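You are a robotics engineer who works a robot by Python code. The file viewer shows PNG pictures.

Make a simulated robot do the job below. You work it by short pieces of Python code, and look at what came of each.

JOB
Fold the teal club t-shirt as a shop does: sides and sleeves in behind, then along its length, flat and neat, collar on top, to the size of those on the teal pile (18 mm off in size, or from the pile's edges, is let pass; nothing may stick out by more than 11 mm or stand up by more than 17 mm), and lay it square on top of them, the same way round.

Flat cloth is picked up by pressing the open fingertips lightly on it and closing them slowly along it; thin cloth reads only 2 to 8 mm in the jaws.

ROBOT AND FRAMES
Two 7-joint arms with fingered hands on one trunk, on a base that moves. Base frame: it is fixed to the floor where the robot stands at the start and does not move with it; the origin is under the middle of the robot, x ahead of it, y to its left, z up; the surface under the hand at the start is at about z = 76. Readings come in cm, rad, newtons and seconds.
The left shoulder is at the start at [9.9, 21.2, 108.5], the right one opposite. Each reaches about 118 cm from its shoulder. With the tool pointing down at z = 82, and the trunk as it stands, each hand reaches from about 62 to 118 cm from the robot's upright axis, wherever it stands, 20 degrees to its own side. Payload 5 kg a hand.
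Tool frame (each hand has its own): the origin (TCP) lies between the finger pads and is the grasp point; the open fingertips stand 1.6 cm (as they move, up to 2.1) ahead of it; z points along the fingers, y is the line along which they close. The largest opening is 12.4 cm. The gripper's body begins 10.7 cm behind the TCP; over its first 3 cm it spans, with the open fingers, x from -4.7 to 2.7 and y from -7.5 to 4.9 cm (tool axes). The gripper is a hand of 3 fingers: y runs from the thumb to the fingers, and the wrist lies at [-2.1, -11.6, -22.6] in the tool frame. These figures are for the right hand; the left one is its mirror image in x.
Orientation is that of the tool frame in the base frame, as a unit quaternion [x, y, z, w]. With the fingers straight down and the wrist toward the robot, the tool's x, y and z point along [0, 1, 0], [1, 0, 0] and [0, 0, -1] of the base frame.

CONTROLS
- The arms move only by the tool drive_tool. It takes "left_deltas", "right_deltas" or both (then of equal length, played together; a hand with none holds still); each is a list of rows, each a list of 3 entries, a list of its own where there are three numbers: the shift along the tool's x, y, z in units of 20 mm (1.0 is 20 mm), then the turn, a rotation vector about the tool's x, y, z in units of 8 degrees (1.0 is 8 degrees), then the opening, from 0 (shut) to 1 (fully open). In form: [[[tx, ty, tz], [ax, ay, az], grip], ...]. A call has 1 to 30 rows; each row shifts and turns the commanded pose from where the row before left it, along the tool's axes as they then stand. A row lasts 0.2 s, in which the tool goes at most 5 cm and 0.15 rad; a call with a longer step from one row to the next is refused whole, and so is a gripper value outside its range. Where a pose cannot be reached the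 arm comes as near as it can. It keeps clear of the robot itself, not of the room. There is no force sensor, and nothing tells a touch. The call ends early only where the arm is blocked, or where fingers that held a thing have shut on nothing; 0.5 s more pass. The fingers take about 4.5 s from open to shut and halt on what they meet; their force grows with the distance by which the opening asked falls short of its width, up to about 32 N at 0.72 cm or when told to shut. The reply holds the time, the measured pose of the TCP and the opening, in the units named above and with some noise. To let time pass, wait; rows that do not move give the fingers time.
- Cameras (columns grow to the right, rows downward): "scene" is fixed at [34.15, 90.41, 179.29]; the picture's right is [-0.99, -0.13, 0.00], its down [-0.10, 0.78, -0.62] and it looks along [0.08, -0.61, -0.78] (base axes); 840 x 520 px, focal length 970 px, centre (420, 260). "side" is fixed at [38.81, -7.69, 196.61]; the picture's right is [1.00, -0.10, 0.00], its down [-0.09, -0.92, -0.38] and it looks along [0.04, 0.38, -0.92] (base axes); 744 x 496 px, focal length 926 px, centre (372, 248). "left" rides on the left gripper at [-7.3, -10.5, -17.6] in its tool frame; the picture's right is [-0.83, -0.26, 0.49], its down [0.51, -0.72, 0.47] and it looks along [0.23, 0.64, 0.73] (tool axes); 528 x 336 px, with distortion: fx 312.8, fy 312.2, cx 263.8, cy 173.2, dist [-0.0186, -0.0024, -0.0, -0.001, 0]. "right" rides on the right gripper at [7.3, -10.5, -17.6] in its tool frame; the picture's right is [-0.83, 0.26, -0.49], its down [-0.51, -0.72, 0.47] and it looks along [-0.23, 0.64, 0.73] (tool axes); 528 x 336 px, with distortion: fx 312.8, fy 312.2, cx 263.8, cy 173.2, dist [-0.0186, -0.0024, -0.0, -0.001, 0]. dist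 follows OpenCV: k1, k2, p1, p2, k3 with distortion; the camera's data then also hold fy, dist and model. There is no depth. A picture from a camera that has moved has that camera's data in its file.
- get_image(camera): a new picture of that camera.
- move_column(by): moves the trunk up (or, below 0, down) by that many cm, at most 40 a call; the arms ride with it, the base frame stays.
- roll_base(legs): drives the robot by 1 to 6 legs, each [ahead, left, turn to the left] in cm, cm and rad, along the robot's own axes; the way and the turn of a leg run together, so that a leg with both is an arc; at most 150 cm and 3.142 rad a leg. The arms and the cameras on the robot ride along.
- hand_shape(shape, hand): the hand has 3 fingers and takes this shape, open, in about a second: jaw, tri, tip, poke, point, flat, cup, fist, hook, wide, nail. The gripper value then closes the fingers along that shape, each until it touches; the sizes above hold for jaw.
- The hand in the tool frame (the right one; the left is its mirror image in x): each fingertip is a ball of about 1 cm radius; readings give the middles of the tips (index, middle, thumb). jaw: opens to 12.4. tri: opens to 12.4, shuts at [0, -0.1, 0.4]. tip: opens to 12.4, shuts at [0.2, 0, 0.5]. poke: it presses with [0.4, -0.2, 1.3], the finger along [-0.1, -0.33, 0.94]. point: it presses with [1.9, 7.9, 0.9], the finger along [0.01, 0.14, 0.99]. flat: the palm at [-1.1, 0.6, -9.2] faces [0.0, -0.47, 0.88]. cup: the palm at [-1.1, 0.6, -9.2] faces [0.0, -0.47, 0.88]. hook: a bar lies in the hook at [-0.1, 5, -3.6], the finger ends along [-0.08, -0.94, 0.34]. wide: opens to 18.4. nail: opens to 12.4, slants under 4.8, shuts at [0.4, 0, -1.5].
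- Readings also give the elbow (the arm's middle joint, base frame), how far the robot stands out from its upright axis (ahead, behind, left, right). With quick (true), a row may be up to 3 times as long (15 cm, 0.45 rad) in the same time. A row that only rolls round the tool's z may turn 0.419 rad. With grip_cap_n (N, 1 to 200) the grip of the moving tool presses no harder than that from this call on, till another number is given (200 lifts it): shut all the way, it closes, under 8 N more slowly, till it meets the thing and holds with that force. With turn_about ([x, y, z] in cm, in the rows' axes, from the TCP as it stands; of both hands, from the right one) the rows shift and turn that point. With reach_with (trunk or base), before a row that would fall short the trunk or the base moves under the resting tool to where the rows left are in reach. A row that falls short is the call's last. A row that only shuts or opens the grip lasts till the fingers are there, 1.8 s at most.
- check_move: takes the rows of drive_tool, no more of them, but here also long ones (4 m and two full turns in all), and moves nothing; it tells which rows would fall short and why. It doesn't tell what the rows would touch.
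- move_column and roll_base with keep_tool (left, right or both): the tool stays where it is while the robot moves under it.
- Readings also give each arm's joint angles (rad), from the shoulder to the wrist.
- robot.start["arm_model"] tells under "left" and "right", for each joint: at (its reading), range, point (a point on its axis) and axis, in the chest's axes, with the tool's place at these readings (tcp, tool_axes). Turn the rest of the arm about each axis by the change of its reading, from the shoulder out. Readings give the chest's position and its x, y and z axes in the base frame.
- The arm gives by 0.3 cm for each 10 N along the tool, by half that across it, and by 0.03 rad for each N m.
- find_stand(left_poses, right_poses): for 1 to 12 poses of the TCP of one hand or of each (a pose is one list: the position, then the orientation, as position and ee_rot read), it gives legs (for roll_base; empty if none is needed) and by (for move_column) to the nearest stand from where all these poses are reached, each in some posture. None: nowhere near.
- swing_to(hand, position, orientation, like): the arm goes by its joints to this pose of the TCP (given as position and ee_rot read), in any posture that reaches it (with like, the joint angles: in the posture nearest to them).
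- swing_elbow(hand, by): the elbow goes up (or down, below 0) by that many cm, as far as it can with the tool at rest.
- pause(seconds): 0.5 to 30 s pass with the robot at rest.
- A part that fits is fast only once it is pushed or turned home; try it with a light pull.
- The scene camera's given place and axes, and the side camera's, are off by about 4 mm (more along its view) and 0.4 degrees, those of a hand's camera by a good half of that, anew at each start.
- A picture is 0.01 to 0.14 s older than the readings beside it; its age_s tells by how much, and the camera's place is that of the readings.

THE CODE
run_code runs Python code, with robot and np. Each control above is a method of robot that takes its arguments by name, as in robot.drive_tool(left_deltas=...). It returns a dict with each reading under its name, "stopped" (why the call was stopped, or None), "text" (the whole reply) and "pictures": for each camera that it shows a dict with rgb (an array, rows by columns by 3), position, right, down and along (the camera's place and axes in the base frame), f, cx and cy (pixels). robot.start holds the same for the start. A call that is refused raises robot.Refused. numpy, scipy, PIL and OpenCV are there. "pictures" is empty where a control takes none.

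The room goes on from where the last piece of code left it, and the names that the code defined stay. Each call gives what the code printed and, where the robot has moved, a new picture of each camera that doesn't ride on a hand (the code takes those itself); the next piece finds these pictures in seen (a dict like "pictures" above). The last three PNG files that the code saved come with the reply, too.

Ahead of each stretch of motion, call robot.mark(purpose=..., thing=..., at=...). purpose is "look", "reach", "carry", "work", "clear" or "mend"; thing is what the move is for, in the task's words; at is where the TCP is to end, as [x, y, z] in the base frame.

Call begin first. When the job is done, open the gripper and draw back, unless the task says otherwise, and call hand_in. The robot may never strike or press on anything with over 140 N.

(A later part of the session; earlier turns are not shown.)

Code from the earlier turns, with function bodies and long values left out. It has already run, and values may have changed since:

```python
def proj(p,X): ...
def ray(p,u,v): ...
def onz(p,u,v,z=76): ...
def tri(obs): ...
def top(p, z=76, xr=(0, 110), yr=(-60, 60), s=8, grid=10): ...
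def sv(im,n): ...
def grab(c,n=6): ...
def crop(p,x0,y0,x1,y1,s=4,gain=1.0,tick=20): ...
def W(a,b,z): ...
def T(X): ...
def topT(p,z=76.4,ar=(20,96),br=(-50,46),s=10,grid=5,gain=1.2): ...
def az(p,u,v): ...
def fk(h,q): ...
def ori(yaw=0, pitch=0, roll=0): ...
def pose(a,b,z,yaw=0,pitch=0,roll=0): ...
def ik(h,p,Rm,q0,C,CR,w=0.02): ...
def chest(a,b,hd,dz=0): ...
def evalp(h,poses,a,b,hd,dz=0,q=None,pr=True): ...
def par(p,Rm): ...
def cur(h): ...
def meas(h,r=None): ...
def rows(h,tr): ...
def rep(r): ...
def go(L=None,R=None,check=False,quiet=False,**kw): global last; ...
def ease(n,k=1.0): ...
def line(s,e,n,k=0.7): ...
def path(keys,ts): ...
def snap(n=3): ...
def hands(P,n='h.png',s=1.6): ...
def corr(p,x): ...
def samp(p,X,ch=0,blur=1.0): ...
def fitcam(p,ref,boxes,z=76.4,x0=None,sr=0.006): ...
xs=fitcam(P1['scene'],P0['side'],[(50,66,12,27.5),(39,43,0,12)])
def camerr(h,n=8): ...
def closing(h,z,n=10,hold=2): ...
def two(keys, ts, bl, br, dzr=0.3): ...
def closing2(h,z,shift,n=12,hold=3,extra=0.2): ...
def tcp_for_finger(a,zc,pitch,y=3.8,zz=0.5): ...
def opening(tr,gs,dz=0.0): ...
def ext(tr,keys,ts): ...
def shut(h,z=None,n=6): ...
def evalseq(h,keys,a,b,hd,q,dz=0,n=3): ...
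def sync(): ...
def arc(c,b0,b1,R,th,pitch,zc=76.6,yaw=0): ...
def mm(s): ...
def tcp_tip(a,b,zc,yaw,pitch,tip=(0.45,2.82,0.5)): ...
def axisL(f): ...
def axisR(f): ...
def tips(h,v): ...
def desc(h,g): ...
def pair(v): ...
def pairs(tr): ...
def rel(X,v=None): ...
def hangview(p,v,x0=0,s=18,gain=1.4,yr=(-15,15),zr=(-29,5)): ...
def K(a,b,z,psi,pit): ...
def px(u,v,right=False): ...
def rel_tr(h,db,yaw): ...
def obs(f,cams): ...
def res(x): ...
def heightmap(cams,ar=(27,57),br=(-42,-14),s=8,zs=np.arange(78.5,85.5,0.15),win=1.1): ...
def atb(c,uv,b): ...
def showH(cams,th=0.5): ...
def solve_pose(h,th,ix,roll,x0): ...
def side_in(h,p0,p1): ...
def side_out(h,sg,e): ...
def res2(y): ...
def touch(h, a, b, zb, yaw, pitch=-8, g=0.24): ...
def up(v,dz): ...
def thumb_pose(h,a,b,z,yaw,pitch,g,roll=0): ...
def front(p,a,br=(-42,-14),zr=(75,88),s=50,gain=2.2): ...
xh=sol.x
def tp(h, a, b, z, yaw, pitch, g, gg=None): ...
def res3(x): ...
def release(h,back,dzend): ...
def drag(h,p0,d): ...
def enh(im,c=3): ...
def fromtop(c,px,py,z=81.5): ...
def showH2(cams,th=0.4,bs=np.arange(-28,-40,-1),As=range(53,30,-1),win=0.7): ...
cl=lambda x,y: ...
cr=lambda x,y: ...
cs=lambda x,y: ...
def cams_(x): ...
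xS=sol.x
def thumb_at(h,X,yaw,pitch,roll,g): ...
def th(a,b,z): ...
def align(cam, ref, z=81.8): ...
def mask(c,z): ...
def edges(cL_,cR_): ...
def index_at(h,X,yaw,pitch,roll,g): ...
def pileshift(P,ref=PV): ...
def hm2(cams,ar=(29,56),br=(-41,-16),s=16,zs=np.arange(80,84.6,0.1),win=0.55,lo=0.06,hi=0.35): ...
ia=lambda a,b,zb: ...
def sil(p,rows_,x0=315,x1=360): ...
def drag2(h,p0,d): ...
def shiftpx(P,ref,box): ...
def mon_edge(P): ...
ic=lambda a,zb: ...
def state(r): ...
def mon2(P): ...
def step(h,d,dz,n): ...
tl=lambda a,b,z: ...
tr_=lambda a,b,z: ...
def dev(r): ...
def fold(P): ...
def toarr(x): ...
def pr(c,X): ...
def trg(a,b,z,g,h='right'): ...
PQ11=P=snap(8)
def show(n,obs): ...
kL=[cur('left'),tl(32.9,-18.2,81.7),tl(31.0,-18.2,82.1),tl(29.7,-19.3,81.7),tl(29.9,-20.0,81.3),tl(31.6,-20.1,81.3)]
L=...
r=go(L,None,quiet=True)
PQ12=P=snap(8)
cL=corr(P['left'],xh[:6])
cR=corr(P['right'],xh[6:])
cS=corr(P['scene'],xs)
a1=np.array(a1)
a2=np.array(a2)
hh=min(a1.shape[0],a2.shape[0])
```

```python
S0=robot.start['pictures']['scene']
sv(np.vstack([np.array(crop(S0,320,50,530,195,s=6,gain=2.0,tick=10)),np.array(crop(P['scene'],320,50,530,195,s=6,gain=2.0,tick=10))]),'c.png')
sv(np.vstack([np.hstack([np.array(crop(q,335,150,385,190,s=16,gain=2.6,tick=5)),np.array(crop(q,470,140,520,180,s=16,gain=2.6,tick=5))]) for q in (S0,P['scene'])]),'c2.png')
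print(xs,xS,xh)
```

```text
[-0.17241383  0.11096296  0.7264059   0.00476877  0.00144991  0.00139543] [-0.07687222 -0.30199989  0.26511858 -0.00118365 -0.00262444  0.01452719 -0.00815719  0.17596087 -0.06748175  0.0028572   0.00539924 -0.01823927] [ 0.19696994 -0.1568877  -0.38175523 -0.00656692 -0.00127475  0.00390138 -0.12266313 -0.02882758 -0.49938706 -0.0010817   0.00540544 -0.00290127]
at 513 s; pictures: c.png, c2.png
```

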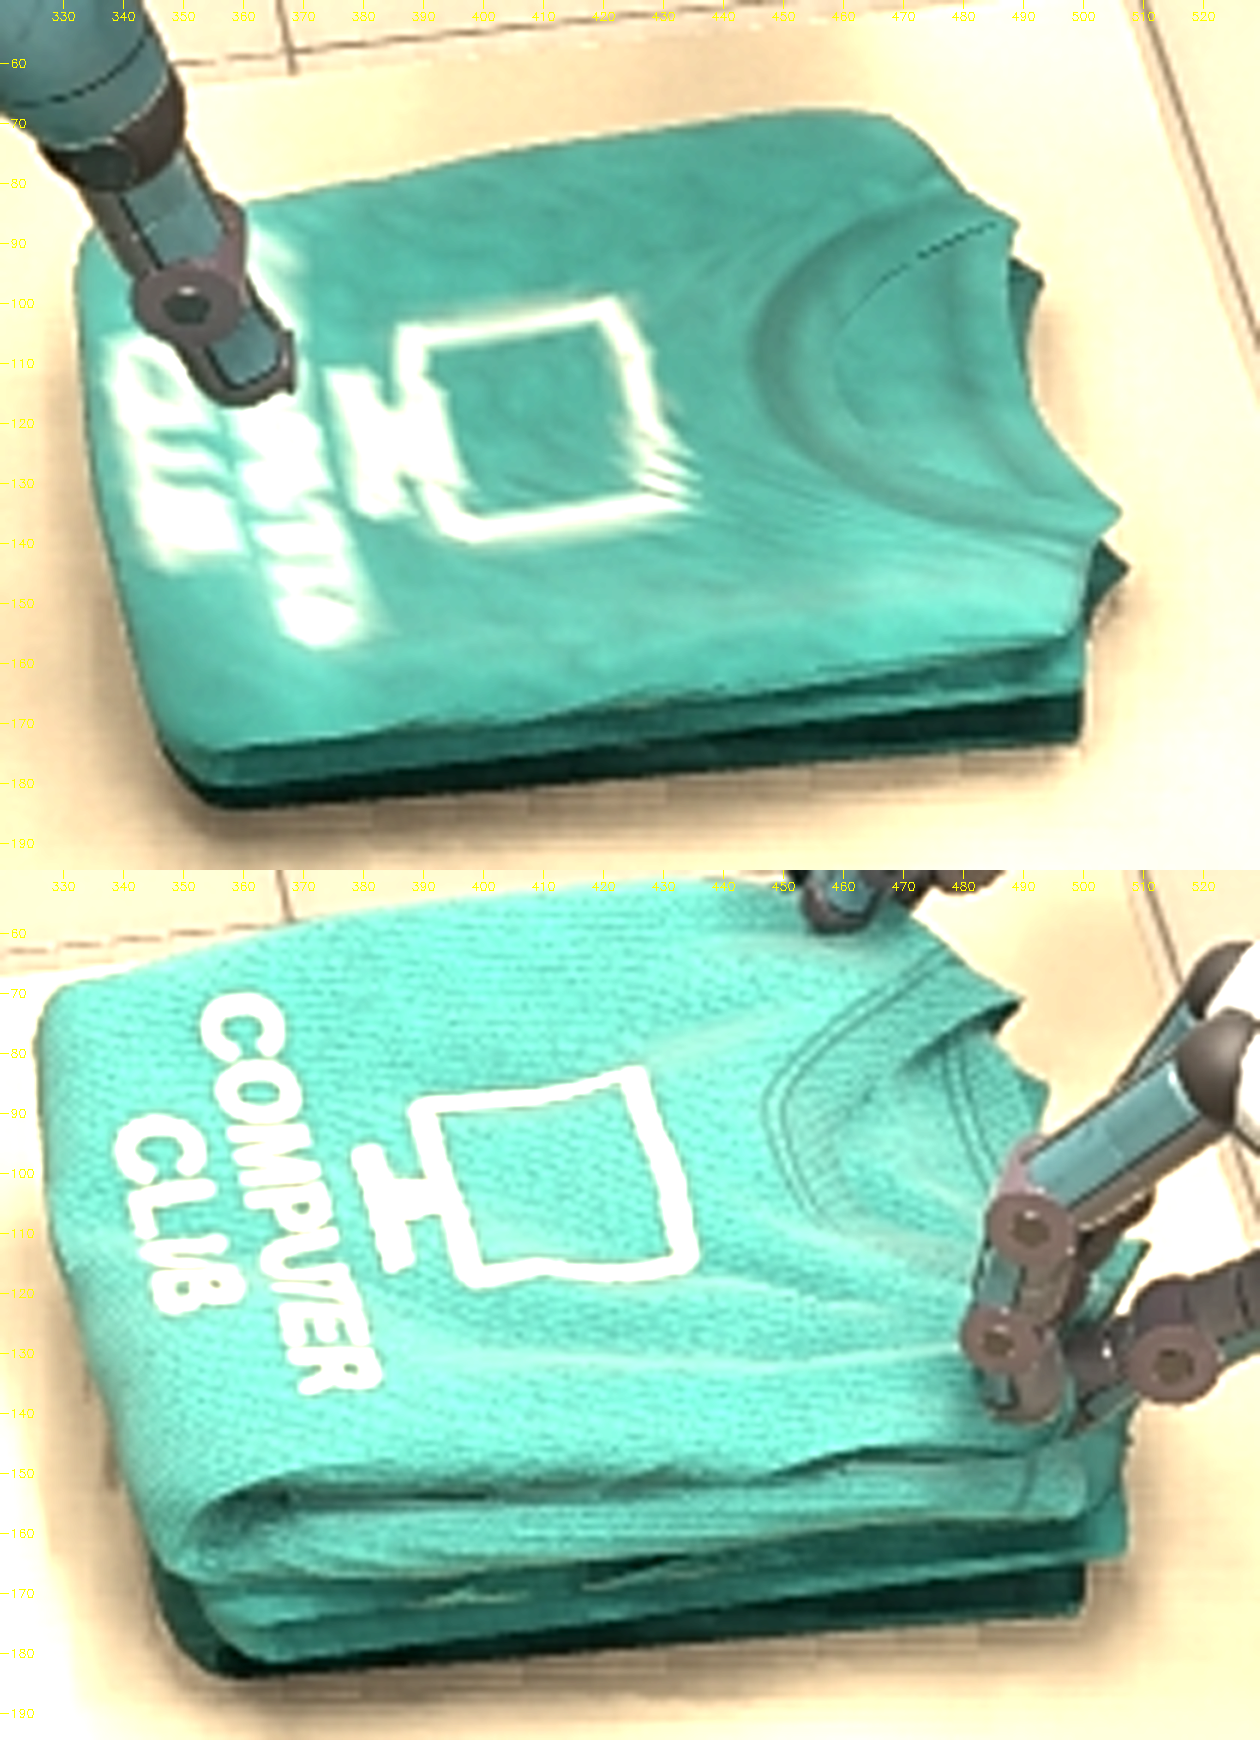

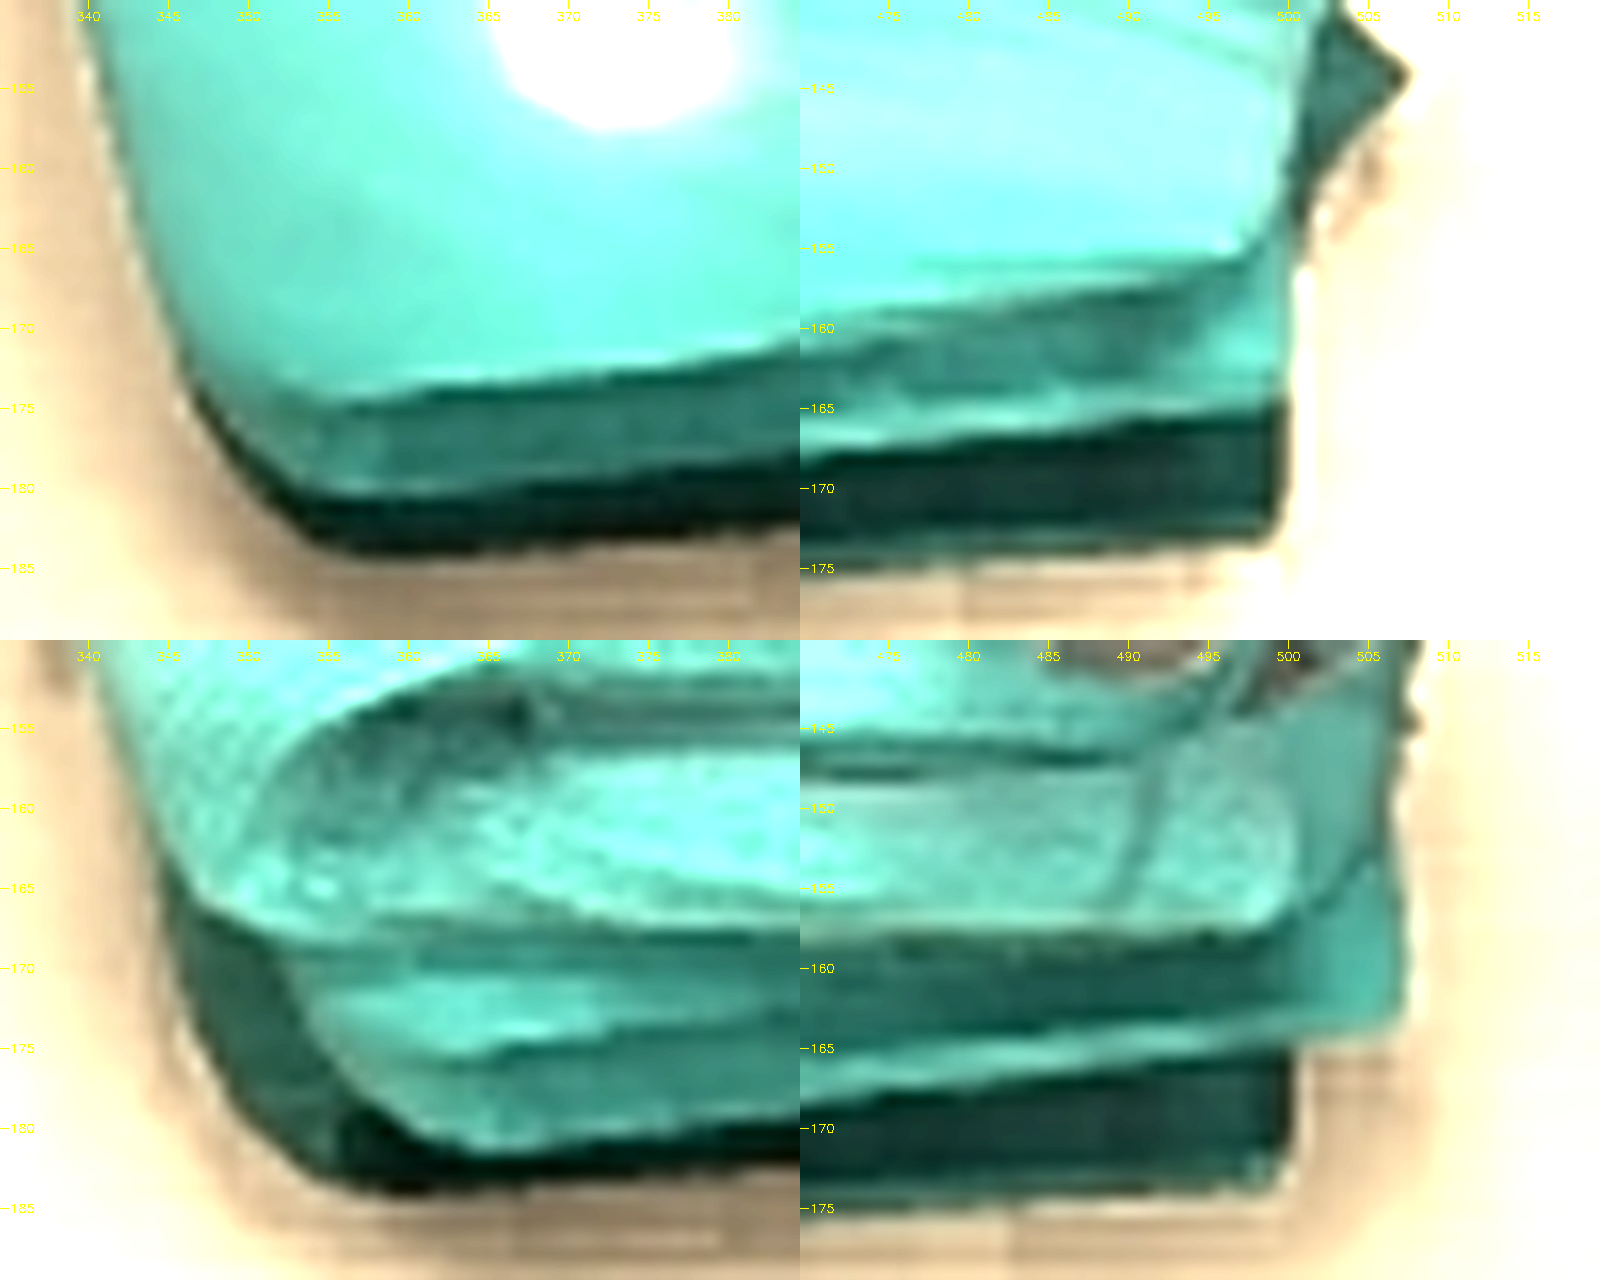

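```python
L=path([cur('left'),trg(31.5,-19.8,82.0,0,'left'),trg(31.2,-18.7,82.15,0,'left')],[0,3,9])
R=path([cur('right'),trg(32.5,-37.7,81.8,0),trg(31.6,-37.1,81.85,0)],[0,3,9])
robot.mark(purpose='work',thing='teal club t-shirt (shoulders)',at=list(W(*L[-1][:3])))
r=go(L,R,quiet=True)
print(r['stopped']); print(dev(r))
P=snap(5)
hands(P,'h.png',1.8)
sv(topT(P['scene'],z=81.5,ar=(24,62),br=(-46,-10),s=24,grid=2,gain=1.6),'t.png')
print(fold(P),mon2(P),pileshift(P,PQ12))
```

```text
None
([[0.17, -0.09, 0.02, -0.26, -0.1, 0.11], [0.01, -0.04, -0.06, 0.12, 0.04, -0.4]], [[-0.09, -1.22, 0.56], [-0.14, -1.23, 0.41]])
[54.28 54.39 54.51 54.47 54.31 54.12 53.7  53.72 53.6 ] -0.34 [0.28 0.02]
at 516 s; pictures: scene, side, h.png, t.png
```

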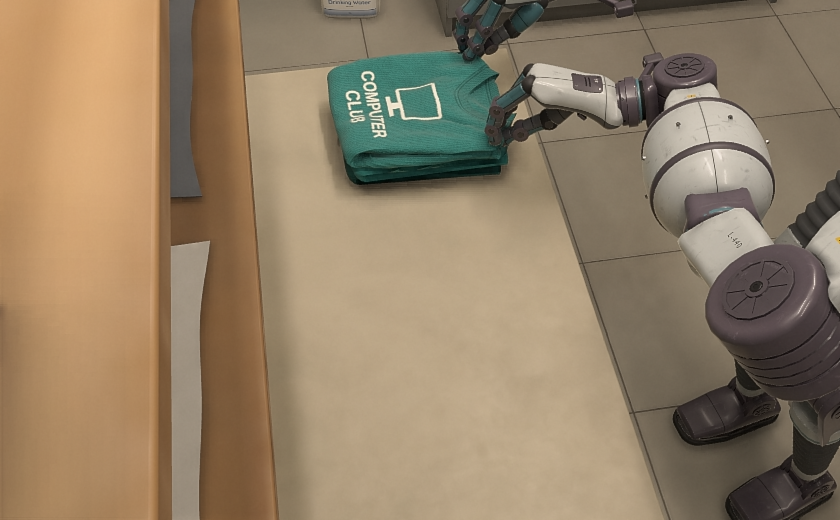

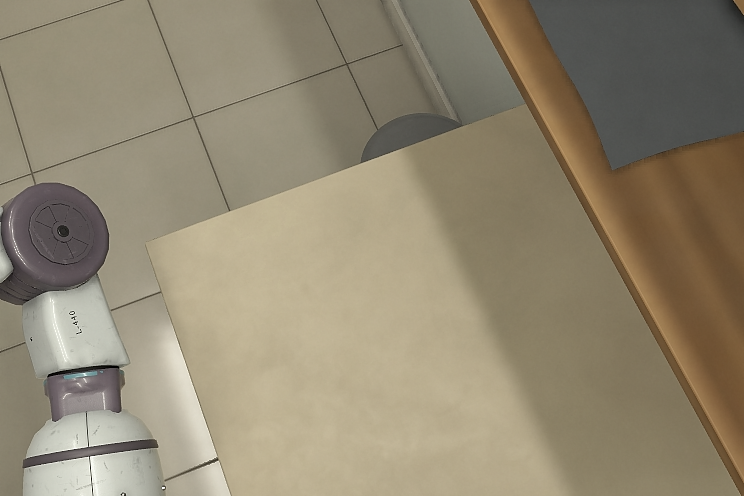

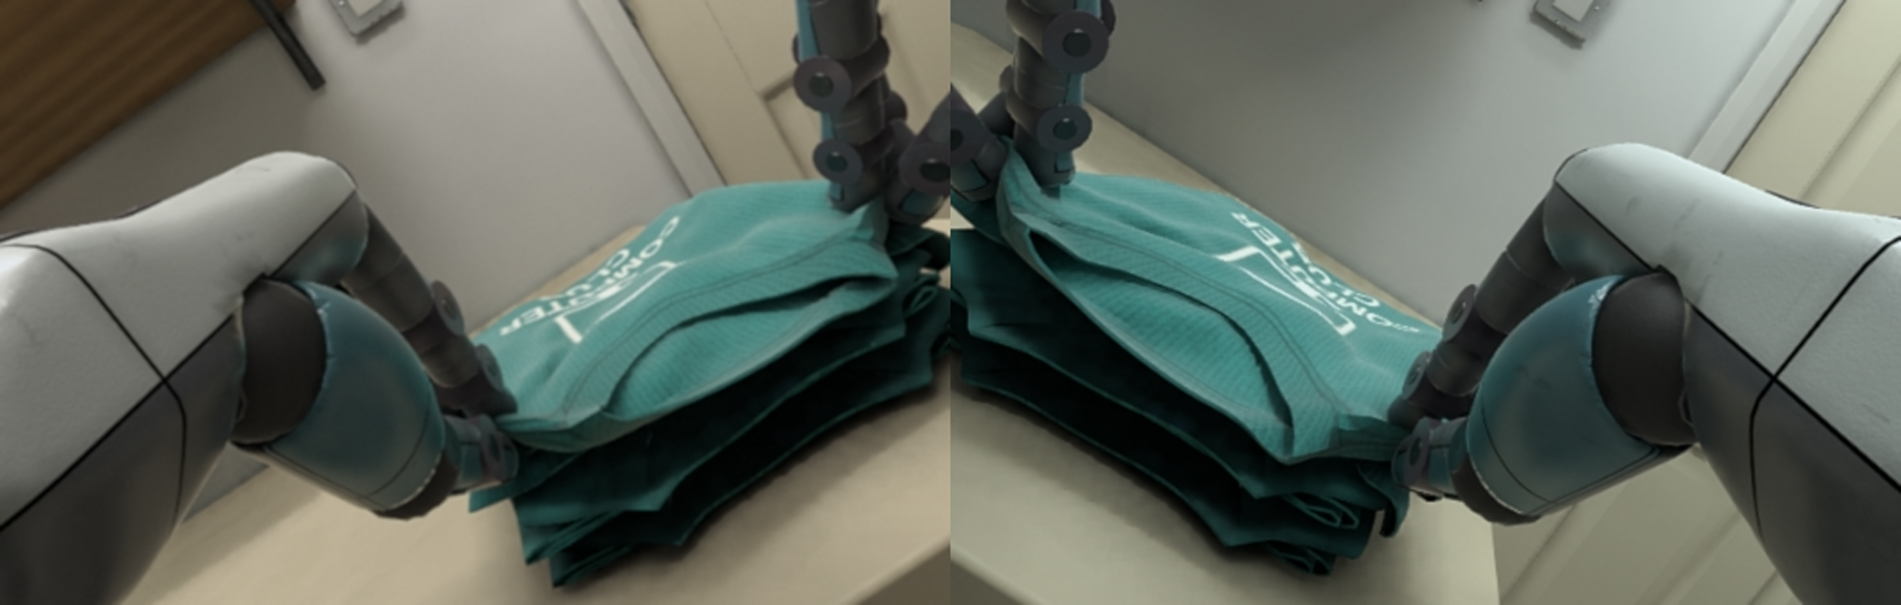

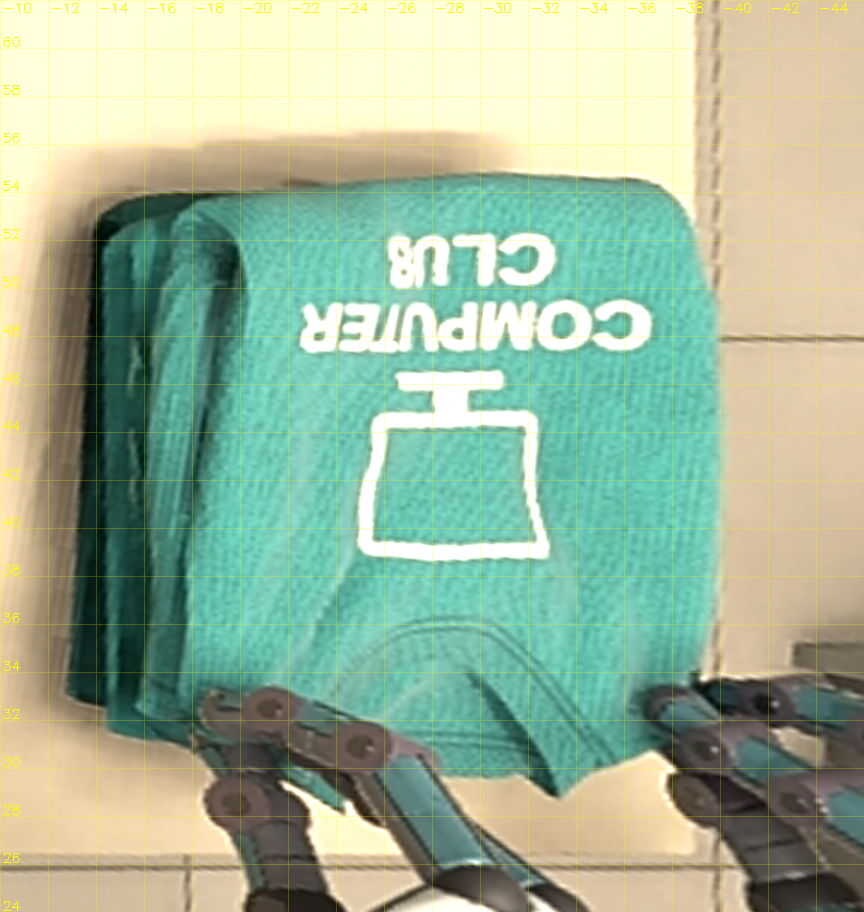

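```python
PQ13=P=snap(8)
c0=corr(S0,xs)
from scipy import ndimage as ndi
def far_sil(p,vs,u0=300,u1=360):
    im=p['rgb'].astype(float); g=im[...,1]-im[...,0]
    out=[]
    for v in vs:
        row=g[v,u0:u1]; i=np.argmax(row>12)
        t=(12-row[i-1])/(row[i]-row[i-1]); out.append((u0+i-1+t+0.5,v+0.5))
    return out
fs0=far_sil(S0,range(92,172,8))
F0=np.array([T(onz(c0,u,v,78.9))[:2] for u,v in fs0]); print(np.round(F0,2).T)
t0=np.array([T(onz(c0,u,v,78.35))[:2] for u,v in [(506.3,135.3),(489.3,86.5)]]); print('tips0',np.round(t0,2))
tl0=np.array([T(onz(c0,u,v,76.3))[:2] for u,v in [(507.5,144.2),(493.3,96.5)]]); print('low tips',np.round(tl0,2))
print('shoulder corners',np.round([T(onz(c0,u,v,79.2))[:2] for u,v in [(498,155.5),(469,69)]],2))
print('right sil',np.round([T(onz(c0,u,v,79.3))[:2] for u,v in [(460,68),(440,69.5),(420,73),(400,76.5),(380,80),(362,83)]],2).T)
print('left edge',np.round([T(onz(c0,u,v,79.1))[:2] for u,v in [(497,156),(470,160),(440,165),(410,168),(380,171),(356,174.5)]],2).T)
print('left low edge',np.round([T(onz(c0,u,v,77.9))[:2] for u,v in [(499,165),(470,168),(440,171.5),(410,175),(380,178),(358,180.5)]],2).T)
cL=corr(P['left'],xh[:6]); cR=corr(P['right'],xh[6:]); cS=corr(P['scene'],xs)
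fs=far_sil(P['scene'],range(72,168,8))
F=np.array([T(onz(cS,u,v,81.2))[:2] for u,v in fs]); print(np.round(F,2).T)
a1=crop(P['left'],290,110,528,290,s=4,gain=1.9)
a2=crop(P['right'],0,110,238,290,s=4,gain=1.9)
sv(np.hstack([np.array(a1),np.array(a2)]),'c.png')
sv(crop(P['scene'],440,40,540,180,s=8,gain=1.7,tick=10),'c3.png')
```

```text
[[ 53.8   54.06  54.13  54.22  54.29  54.32  54.23  54.14  54.    53.91]
 [-35.46 -33.7  -31.93 -30.19 -28.47 -26.77 -25.08 -23.41 -21.75 -20.13]]
tips0 [[ 29.48 -22.77]
 [ 29.8  -33.62]]
low tips [[ 29.11 -22.91]
 [ 29.07 -33.49]]
shoulder corners [[ 31.78 -18.1 ]
 [ 32.36 -37.15]]
right sil [[ 33.72  36.87  40.07  43.25  46.42  49.24]
 [-37.49 -37.63 -37.32 -37.01 -36.7  -36.46]]
left edge [[ 31.91  35.91  40.33  44.66  48.96  52.42]
 [-18.12 -17.96 -17.66 -17.76 -17.86 -17.72]]
left low edge [[ 31.68  35.94  40.34  44.71  49.03  52.2 ]
 [-17.44 -17.52 -17.52 -17.52 -17.62 -17.64]]
[[ 54.03  54.42  54.49  54.59  54.64  54.57  54.44  54.33  54.14  53.93  53.84  53.71]
 [-37.46 -35.69 -33.89 -32.13 -30.39 -28.65 -26.92 -25.23 -23.55 -21.88 -20.26 -18.66]]
at 520 s; pictures: c.png, c3.png
```

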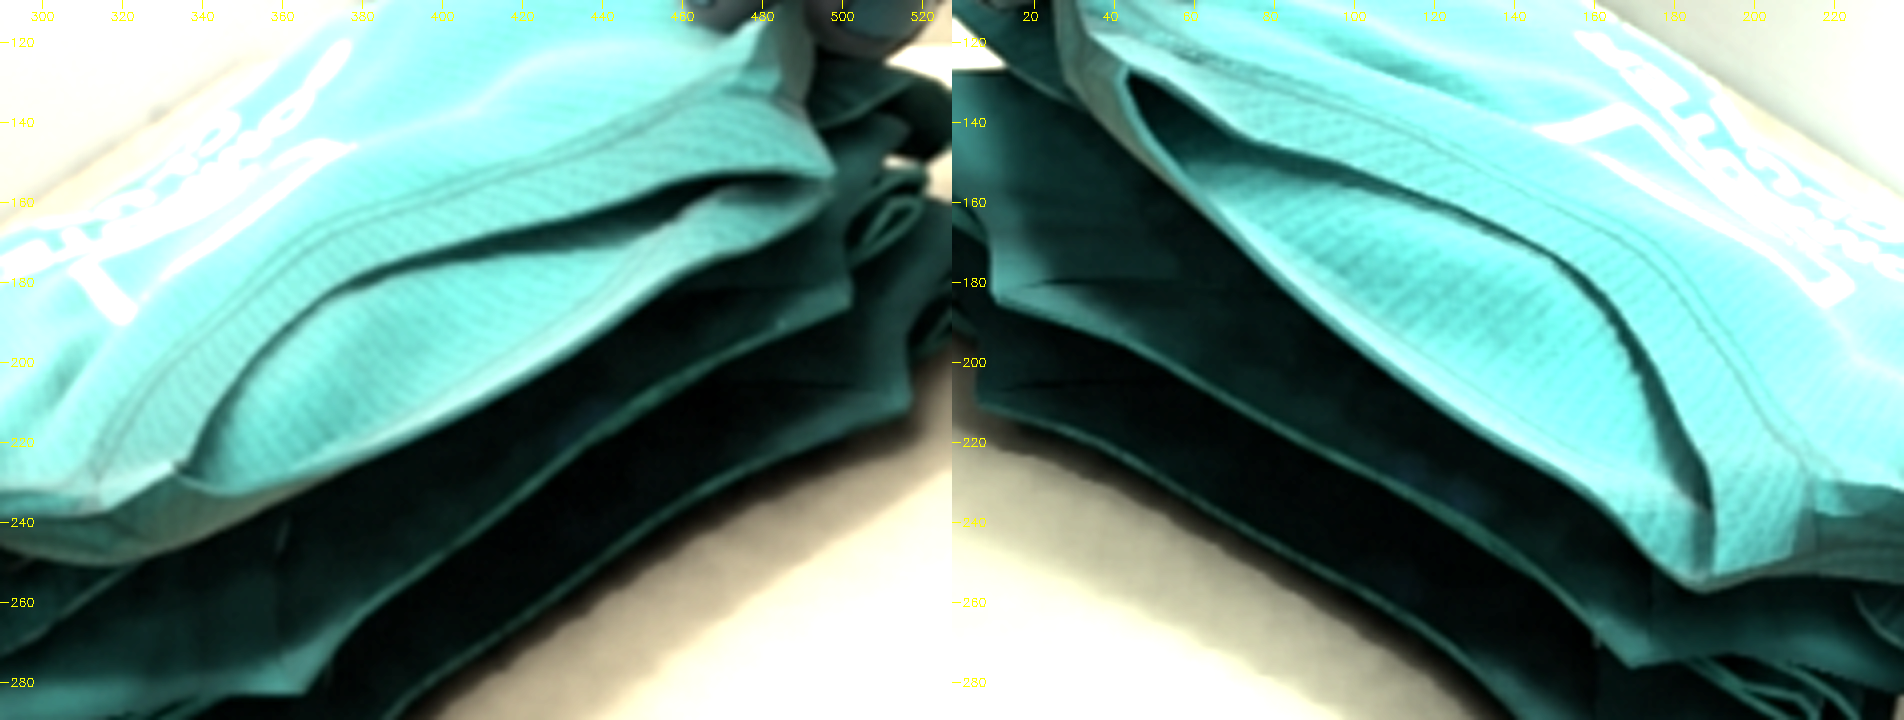

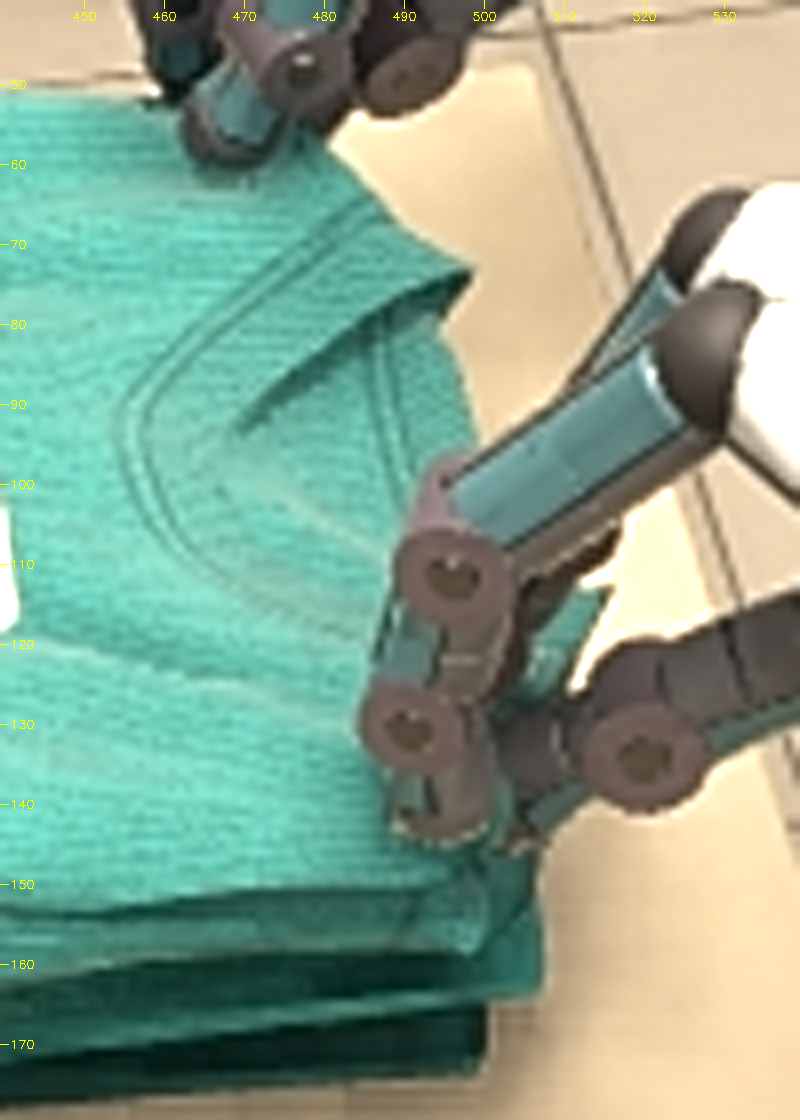

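```python
show('my tip L',[(cL,333,225),(cR,43,127),(cS,516.3,112.5)])
show('my tip R',[(cL,497.5,152),(cR,189,254),(cS,498.5,73)])
show('pile tip L',[(cL,365,282),(cR,11.5,184.5)])
show('pile tip R',[(cL,502,185),(cR,169.5,276)])
show('low tip L',[(cL,385,291),(cR,6,210)])
show('low tip R',[(cL,516.5,211),(cR,153,302)])
show('neck L',[(cL,315,236),(cR,35,118)])
show('neck R',[(cL,483,133),(cR,213,229),(cS,486.5,65.5)])
```

```text
my tip L [ 28.25 -23.06  82.48] [[1.6, 1.5], [0.8, -2.0], [-0.2, -0.0]]
my tip R [ 28.47 -33.66  80.74] [[0.7, -0.1], [1.4, -0.9], [0.1, 0.5]]
pile tip L [ 28.46 -22.84  78.28] [[0.2, 0.3], [0.3, -0.2]]
pile tip R [ 29.08 -33.35  78.43] [[-0.2, -0.2], [-0.1, 0.2]]
low tip L [ 28.03 -23.55  77.19] [[1.6, 2.2], [2.1, -2.1]]
low tip R [ 28.99 -33.38  76.42] [[-0.2, -0.2], [-0.1, 0.2]]
neck L [ 29.19 -21.8   82.19] [[0.4, 0.6], [0.5, -0.5]]
neck R [ 30.16 -34.23  81.86] [[-5.5, -2.5], [2.1, 4.3], [1.0, 1.1]]
at 520 s; pictures: none, as the robot has not moved
```

```python
kl=(31.65,-18.65,81.55); kr=(32.35,-37.1,81.35)
L=list(path([cur('left'),trg(*kl,0,'left')],[0,6]))+[trg(*kl,g,'left') for g in (0.1,0.13,0.17,0.21,0.25,0.25)]
R=list(path([cur('right'),trg(*kr,0)],[0,6]))+[trg(*kr,g) for g in (0.1,0.13,0.17,0.21,0.25,0.25)]
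robot.mark(purpose='carry',thing='teal club t-shirt (shoulders)',at=list(W(*L[5][:3])))
r=go(L,R,quiet=True)
print(r['stopped']); print(dev(r))
P=snap(5)
hands(P,'h.png',1.8)
sv(topT(P['scene'],z=81.5,ar=(24,62),br=(-46,-10),s=24,grid=2,gain=1.6),'t.png')
print(fold(P),mon2(P),pileshift(P,PQ13))
```

```text
None
([[0.08, -0.11, -0.0, -0.26, -0.1, 0.11], [0.02, -0.05, -0.01, 0.12, 0.04, -0.4]], [[0.01, -2.65, 0.22], [0.04, -2.65, 0.37]])
[54.33 54.48 54.58 54.59 54.44 54.28 53.81 53.78 53.68] 0.12 [-0.12  0.05]
at 523 s; pictures: scene, side, h.png, t.png
```

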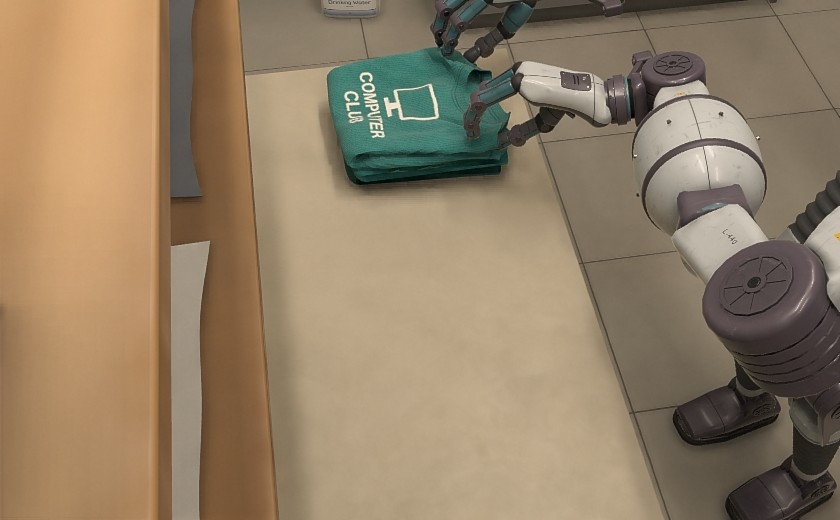

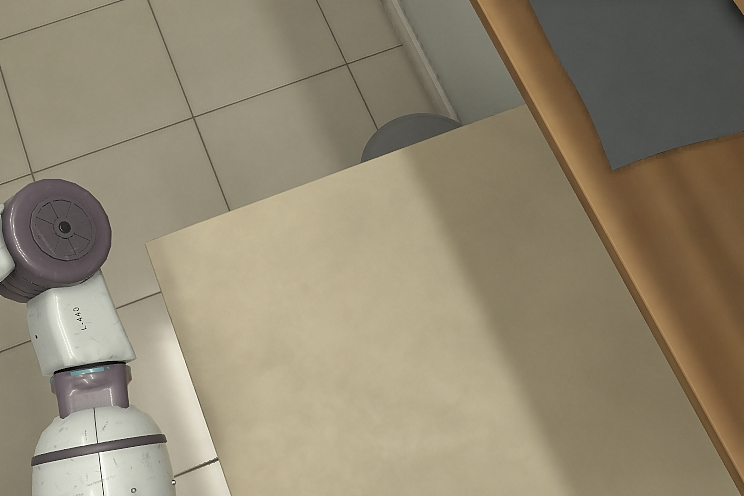

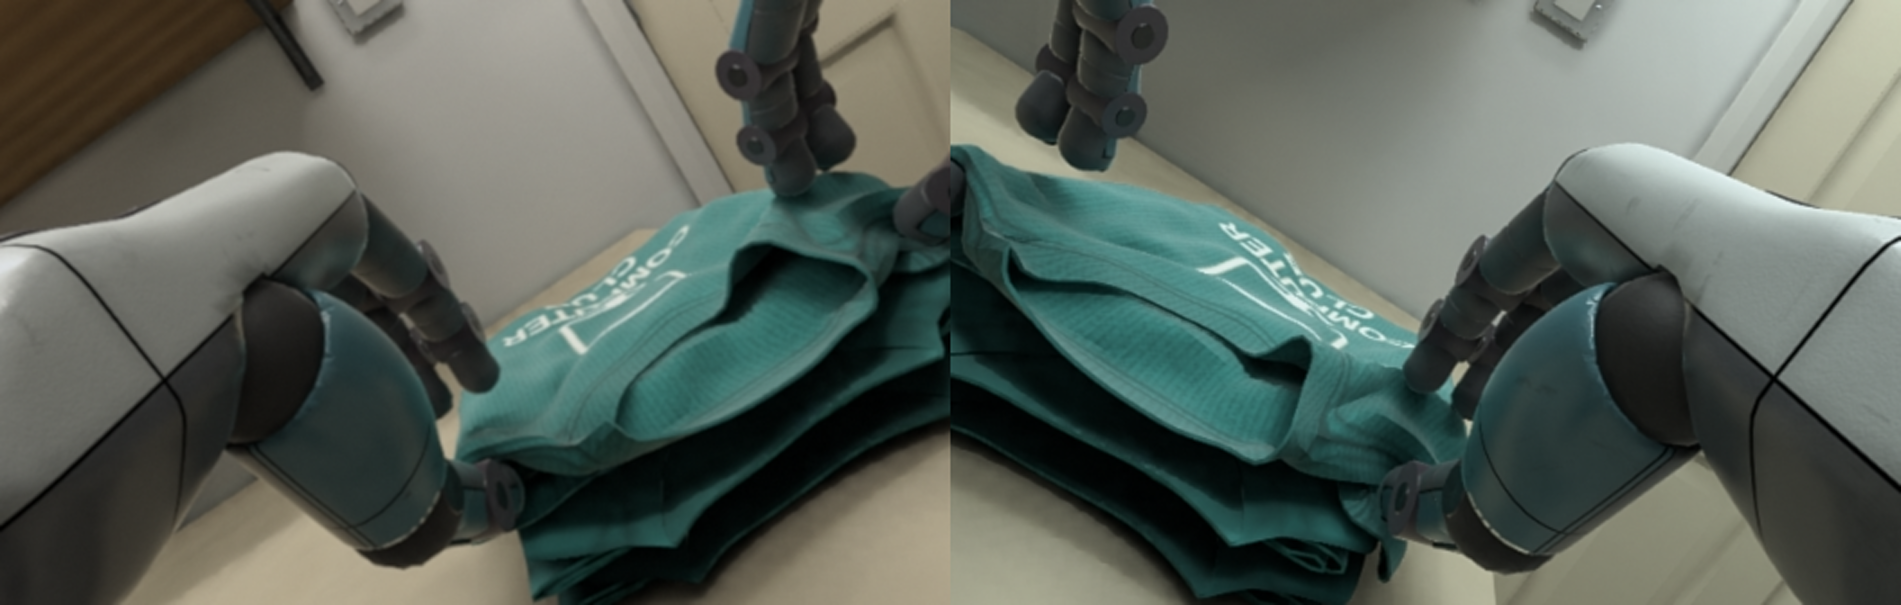

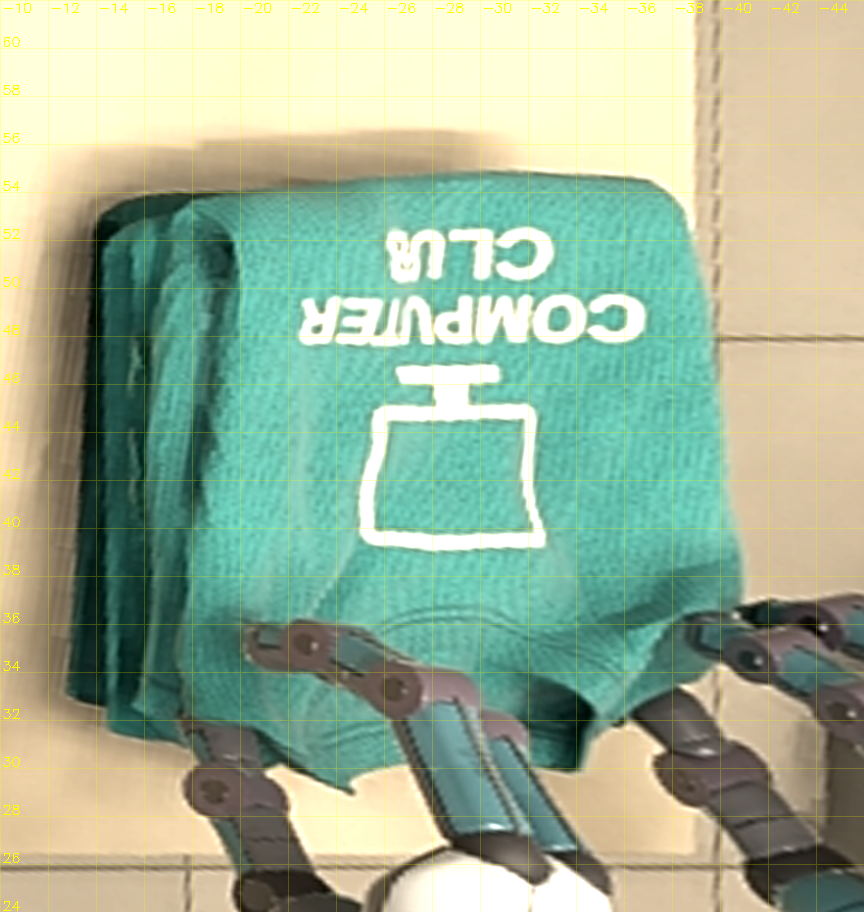

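```python
PQ14=P=snap(8)
a1=crop(P['left'],380,60,528,210,s=6,gain=2.0)
a2=crop(P['right'],150,170,300,320,s=6,gain=2.0)
sv(np.hstack([np.array(a1),np.array(a2)]),'c.png')
sv(crop(P['scene'],400,25,520,115,s=10,gain=1.7,tick=10),'c3.png')
print(r['right_fingertips'], cur('right'), np.round(tips('right',cur('right')),2))
```

```text
[[0.84, 2.45, 0.52], [-1.63, 2.52, 0.54], [0.04, -2.65, 0.37]] [ 34.05897661 -36.95842362  84.00912176  12.          40.           0.           0.25      ] [[ 36.1  -35.66  85.26]
 [ 36.61 -38.05  85.26]
 [ 32.43 -37.3   81.96]]
at 523 s; pictures: c.png, c3.png
```

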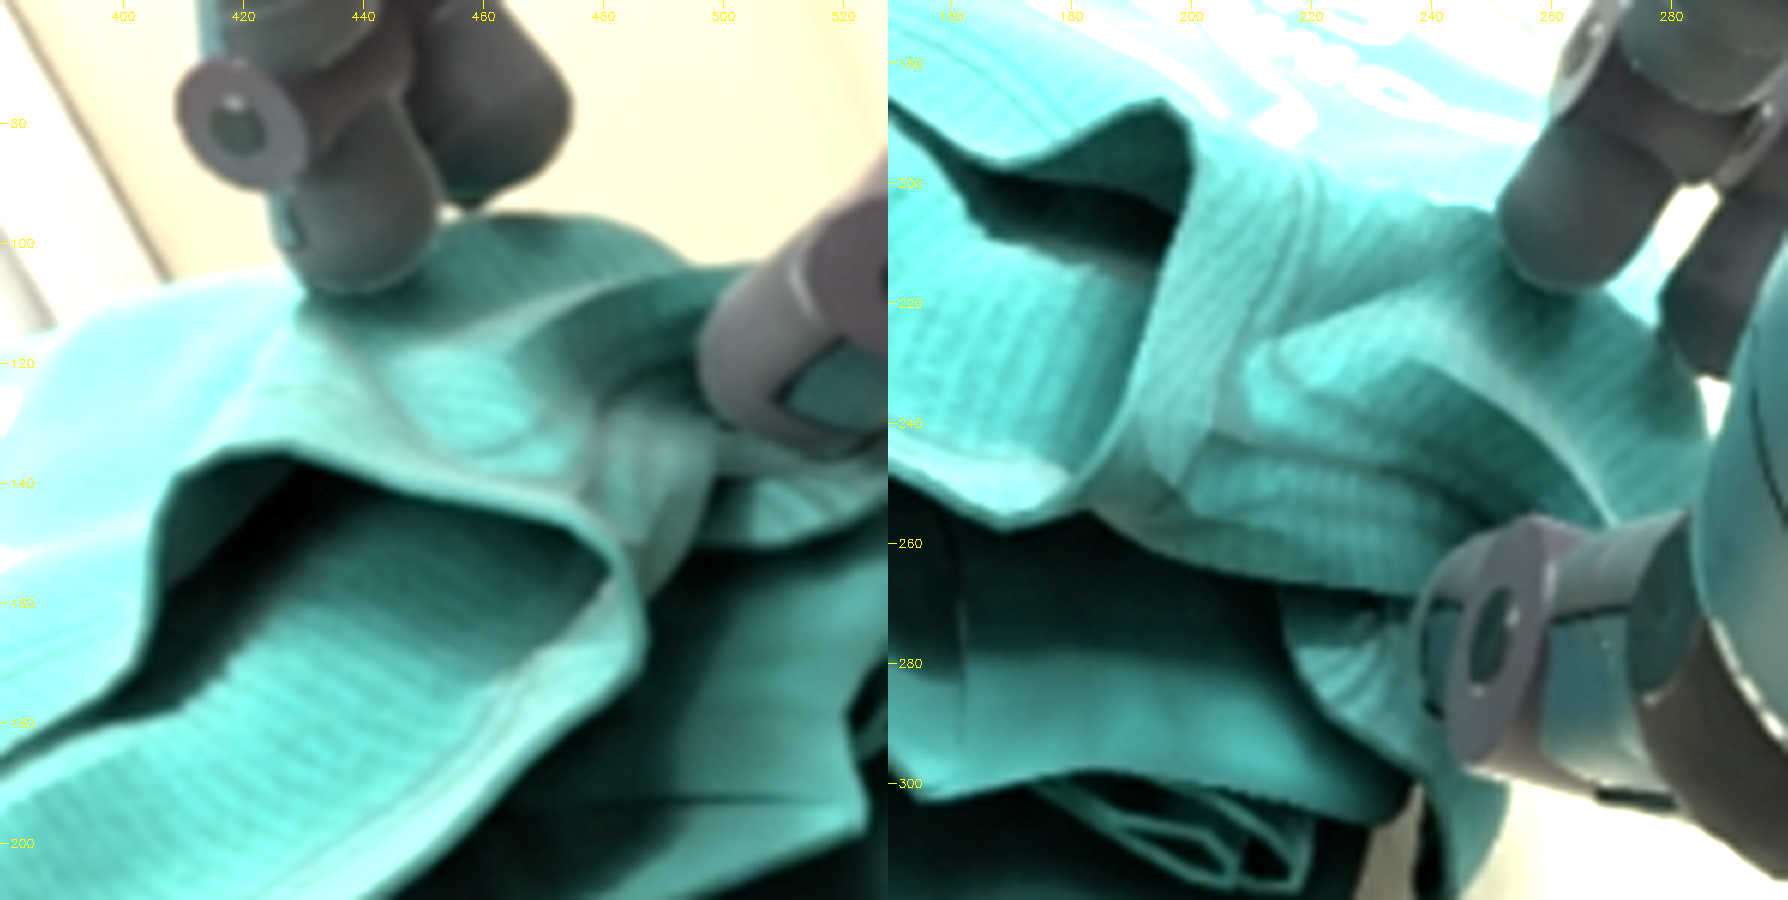

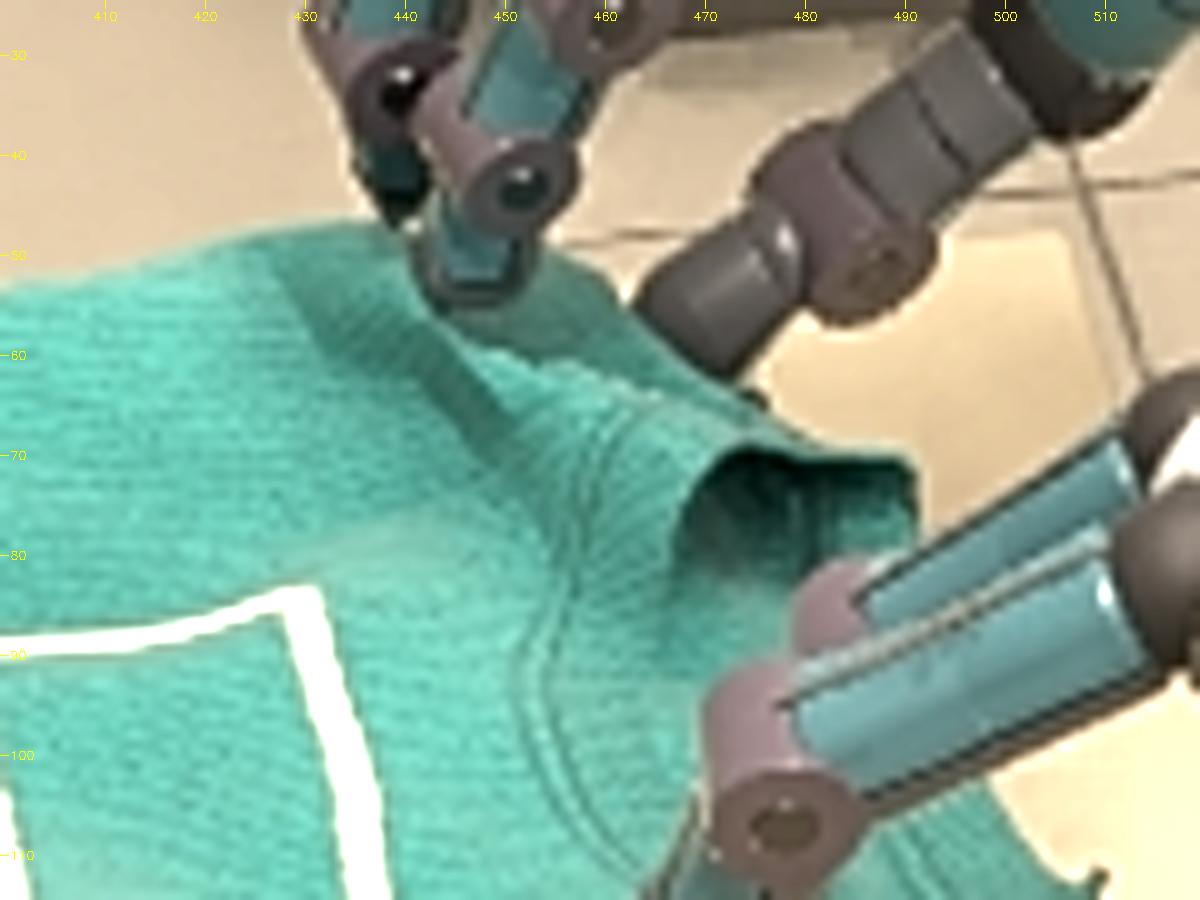

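```python
print(np.round(index_at('right',np.array([36.1,-35.66,85.26]),12,40,0,0.25),2))
ia=lambda a,b,z,p,g=0.25,y=12: np.array(index_at('right',np.array([a,b,z]),y,p,0,g))
kR=[cur('right'),ia(36.4,-35.7,84.9,27),ia(35.9,-35.6,84.0,15),ia(34.4,-35.3,83.25,8),ia(34.3,-35.3,83.25,8),ia(34.1,-35.3,85.8,4)]
R=path(kR,[0,3,6,11,12,16])
kL=[cur('left'),trg(31.2,-18.6,81.25,0.25,'left'),trg(29.2,-18.2,81.25,0.25,'left'),trg(28.0,-17.6,83.5,0.25,'left')]
kL[-1][4]=28
L=path(kL,[0,3,10,16])
for v in R[::2]: print(np.round(tips('right',v),1).tolist())
c=go(L,R,check=True,quiet=True)
robot.mark(purpose='mend',thing='teal club t-shirt (right shoulder)',at=list(W(*R[10][:3])))
r=go(L,R,quiet=True)
print(r['stopped']); print(dev(r))
P=snap(5)
hands(P,'h.png',1.8)
sv(topT(P['scene'],z=81.5,ar=(24,62),br=(-46,-10),s=24,grid=2,gain=1.6),'t.png')
print(fold(P),mon2(P),pileshift(P,PQ13))
```

```text
[ 34.06 -36.96  84.01  12.    40.     0.     0.25]
[[36.2, -35.7, 85.2], [36.8, -38.1, 85.2], [32.3, -37.4, 82.2]]
[[36.4, -35.7, 84.9], [36.9, -38.1, 84.9], [32.1, -37.5, 82.6]]
[[36.1, -35.6, 84.3], [36.7, -38.0, 84.3], [31.6, -37.5, 82.7]]
[[35.6, -35.5, 83.8], [36.1, -37.9, 83.8], [30.9, -37.4, 82.7]]
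[[34.9, -35.4, 83.4], [35.4, -37.8, 83.4], [30.1, -37.3, 82.6]]
[[34.4, -35.3, 83.2], [34.9, -37.7, 83.2], [29.6, -37.2, 82.5]]
[[34.2, -35.3, 83.4], [34.7, -37.7, 83.4], [29.4, -37.2, 82.7]]
[[34.1, -35.3, 84.8], [34.6, -37.7, 84.8], [29.3, -37.2, 84.3]]
every row is in reach
left fingertips at the last pose, as now bent (base frame): [[35.6, -9.3, 86.7], [35.4, -6.8, 86.7], [30.9, -8.8, 84.5]]
right fingertips at the last pose, as now bent (base frame): [[42.7, -24.0, 85.8], [43.9, -26.2, 85.8], [38.7, -27.3, 85.5]]
None
([[0.08, -0.1, 0.01, 0.06, -0.14, -0.01], [0.04, -0.1, -0.06, -0.03, 0.28, -0.26]], [[0.01, -2.65, 0.22], [0.04, -2.65, 0.37]])
[54.34 54.48 54.58 54.58 54.43 54.29 53.81 53.77 53.68] -0.03 [-0.12  0.05]
at 527 s; pictures: scene, side, h.png, t.png
```

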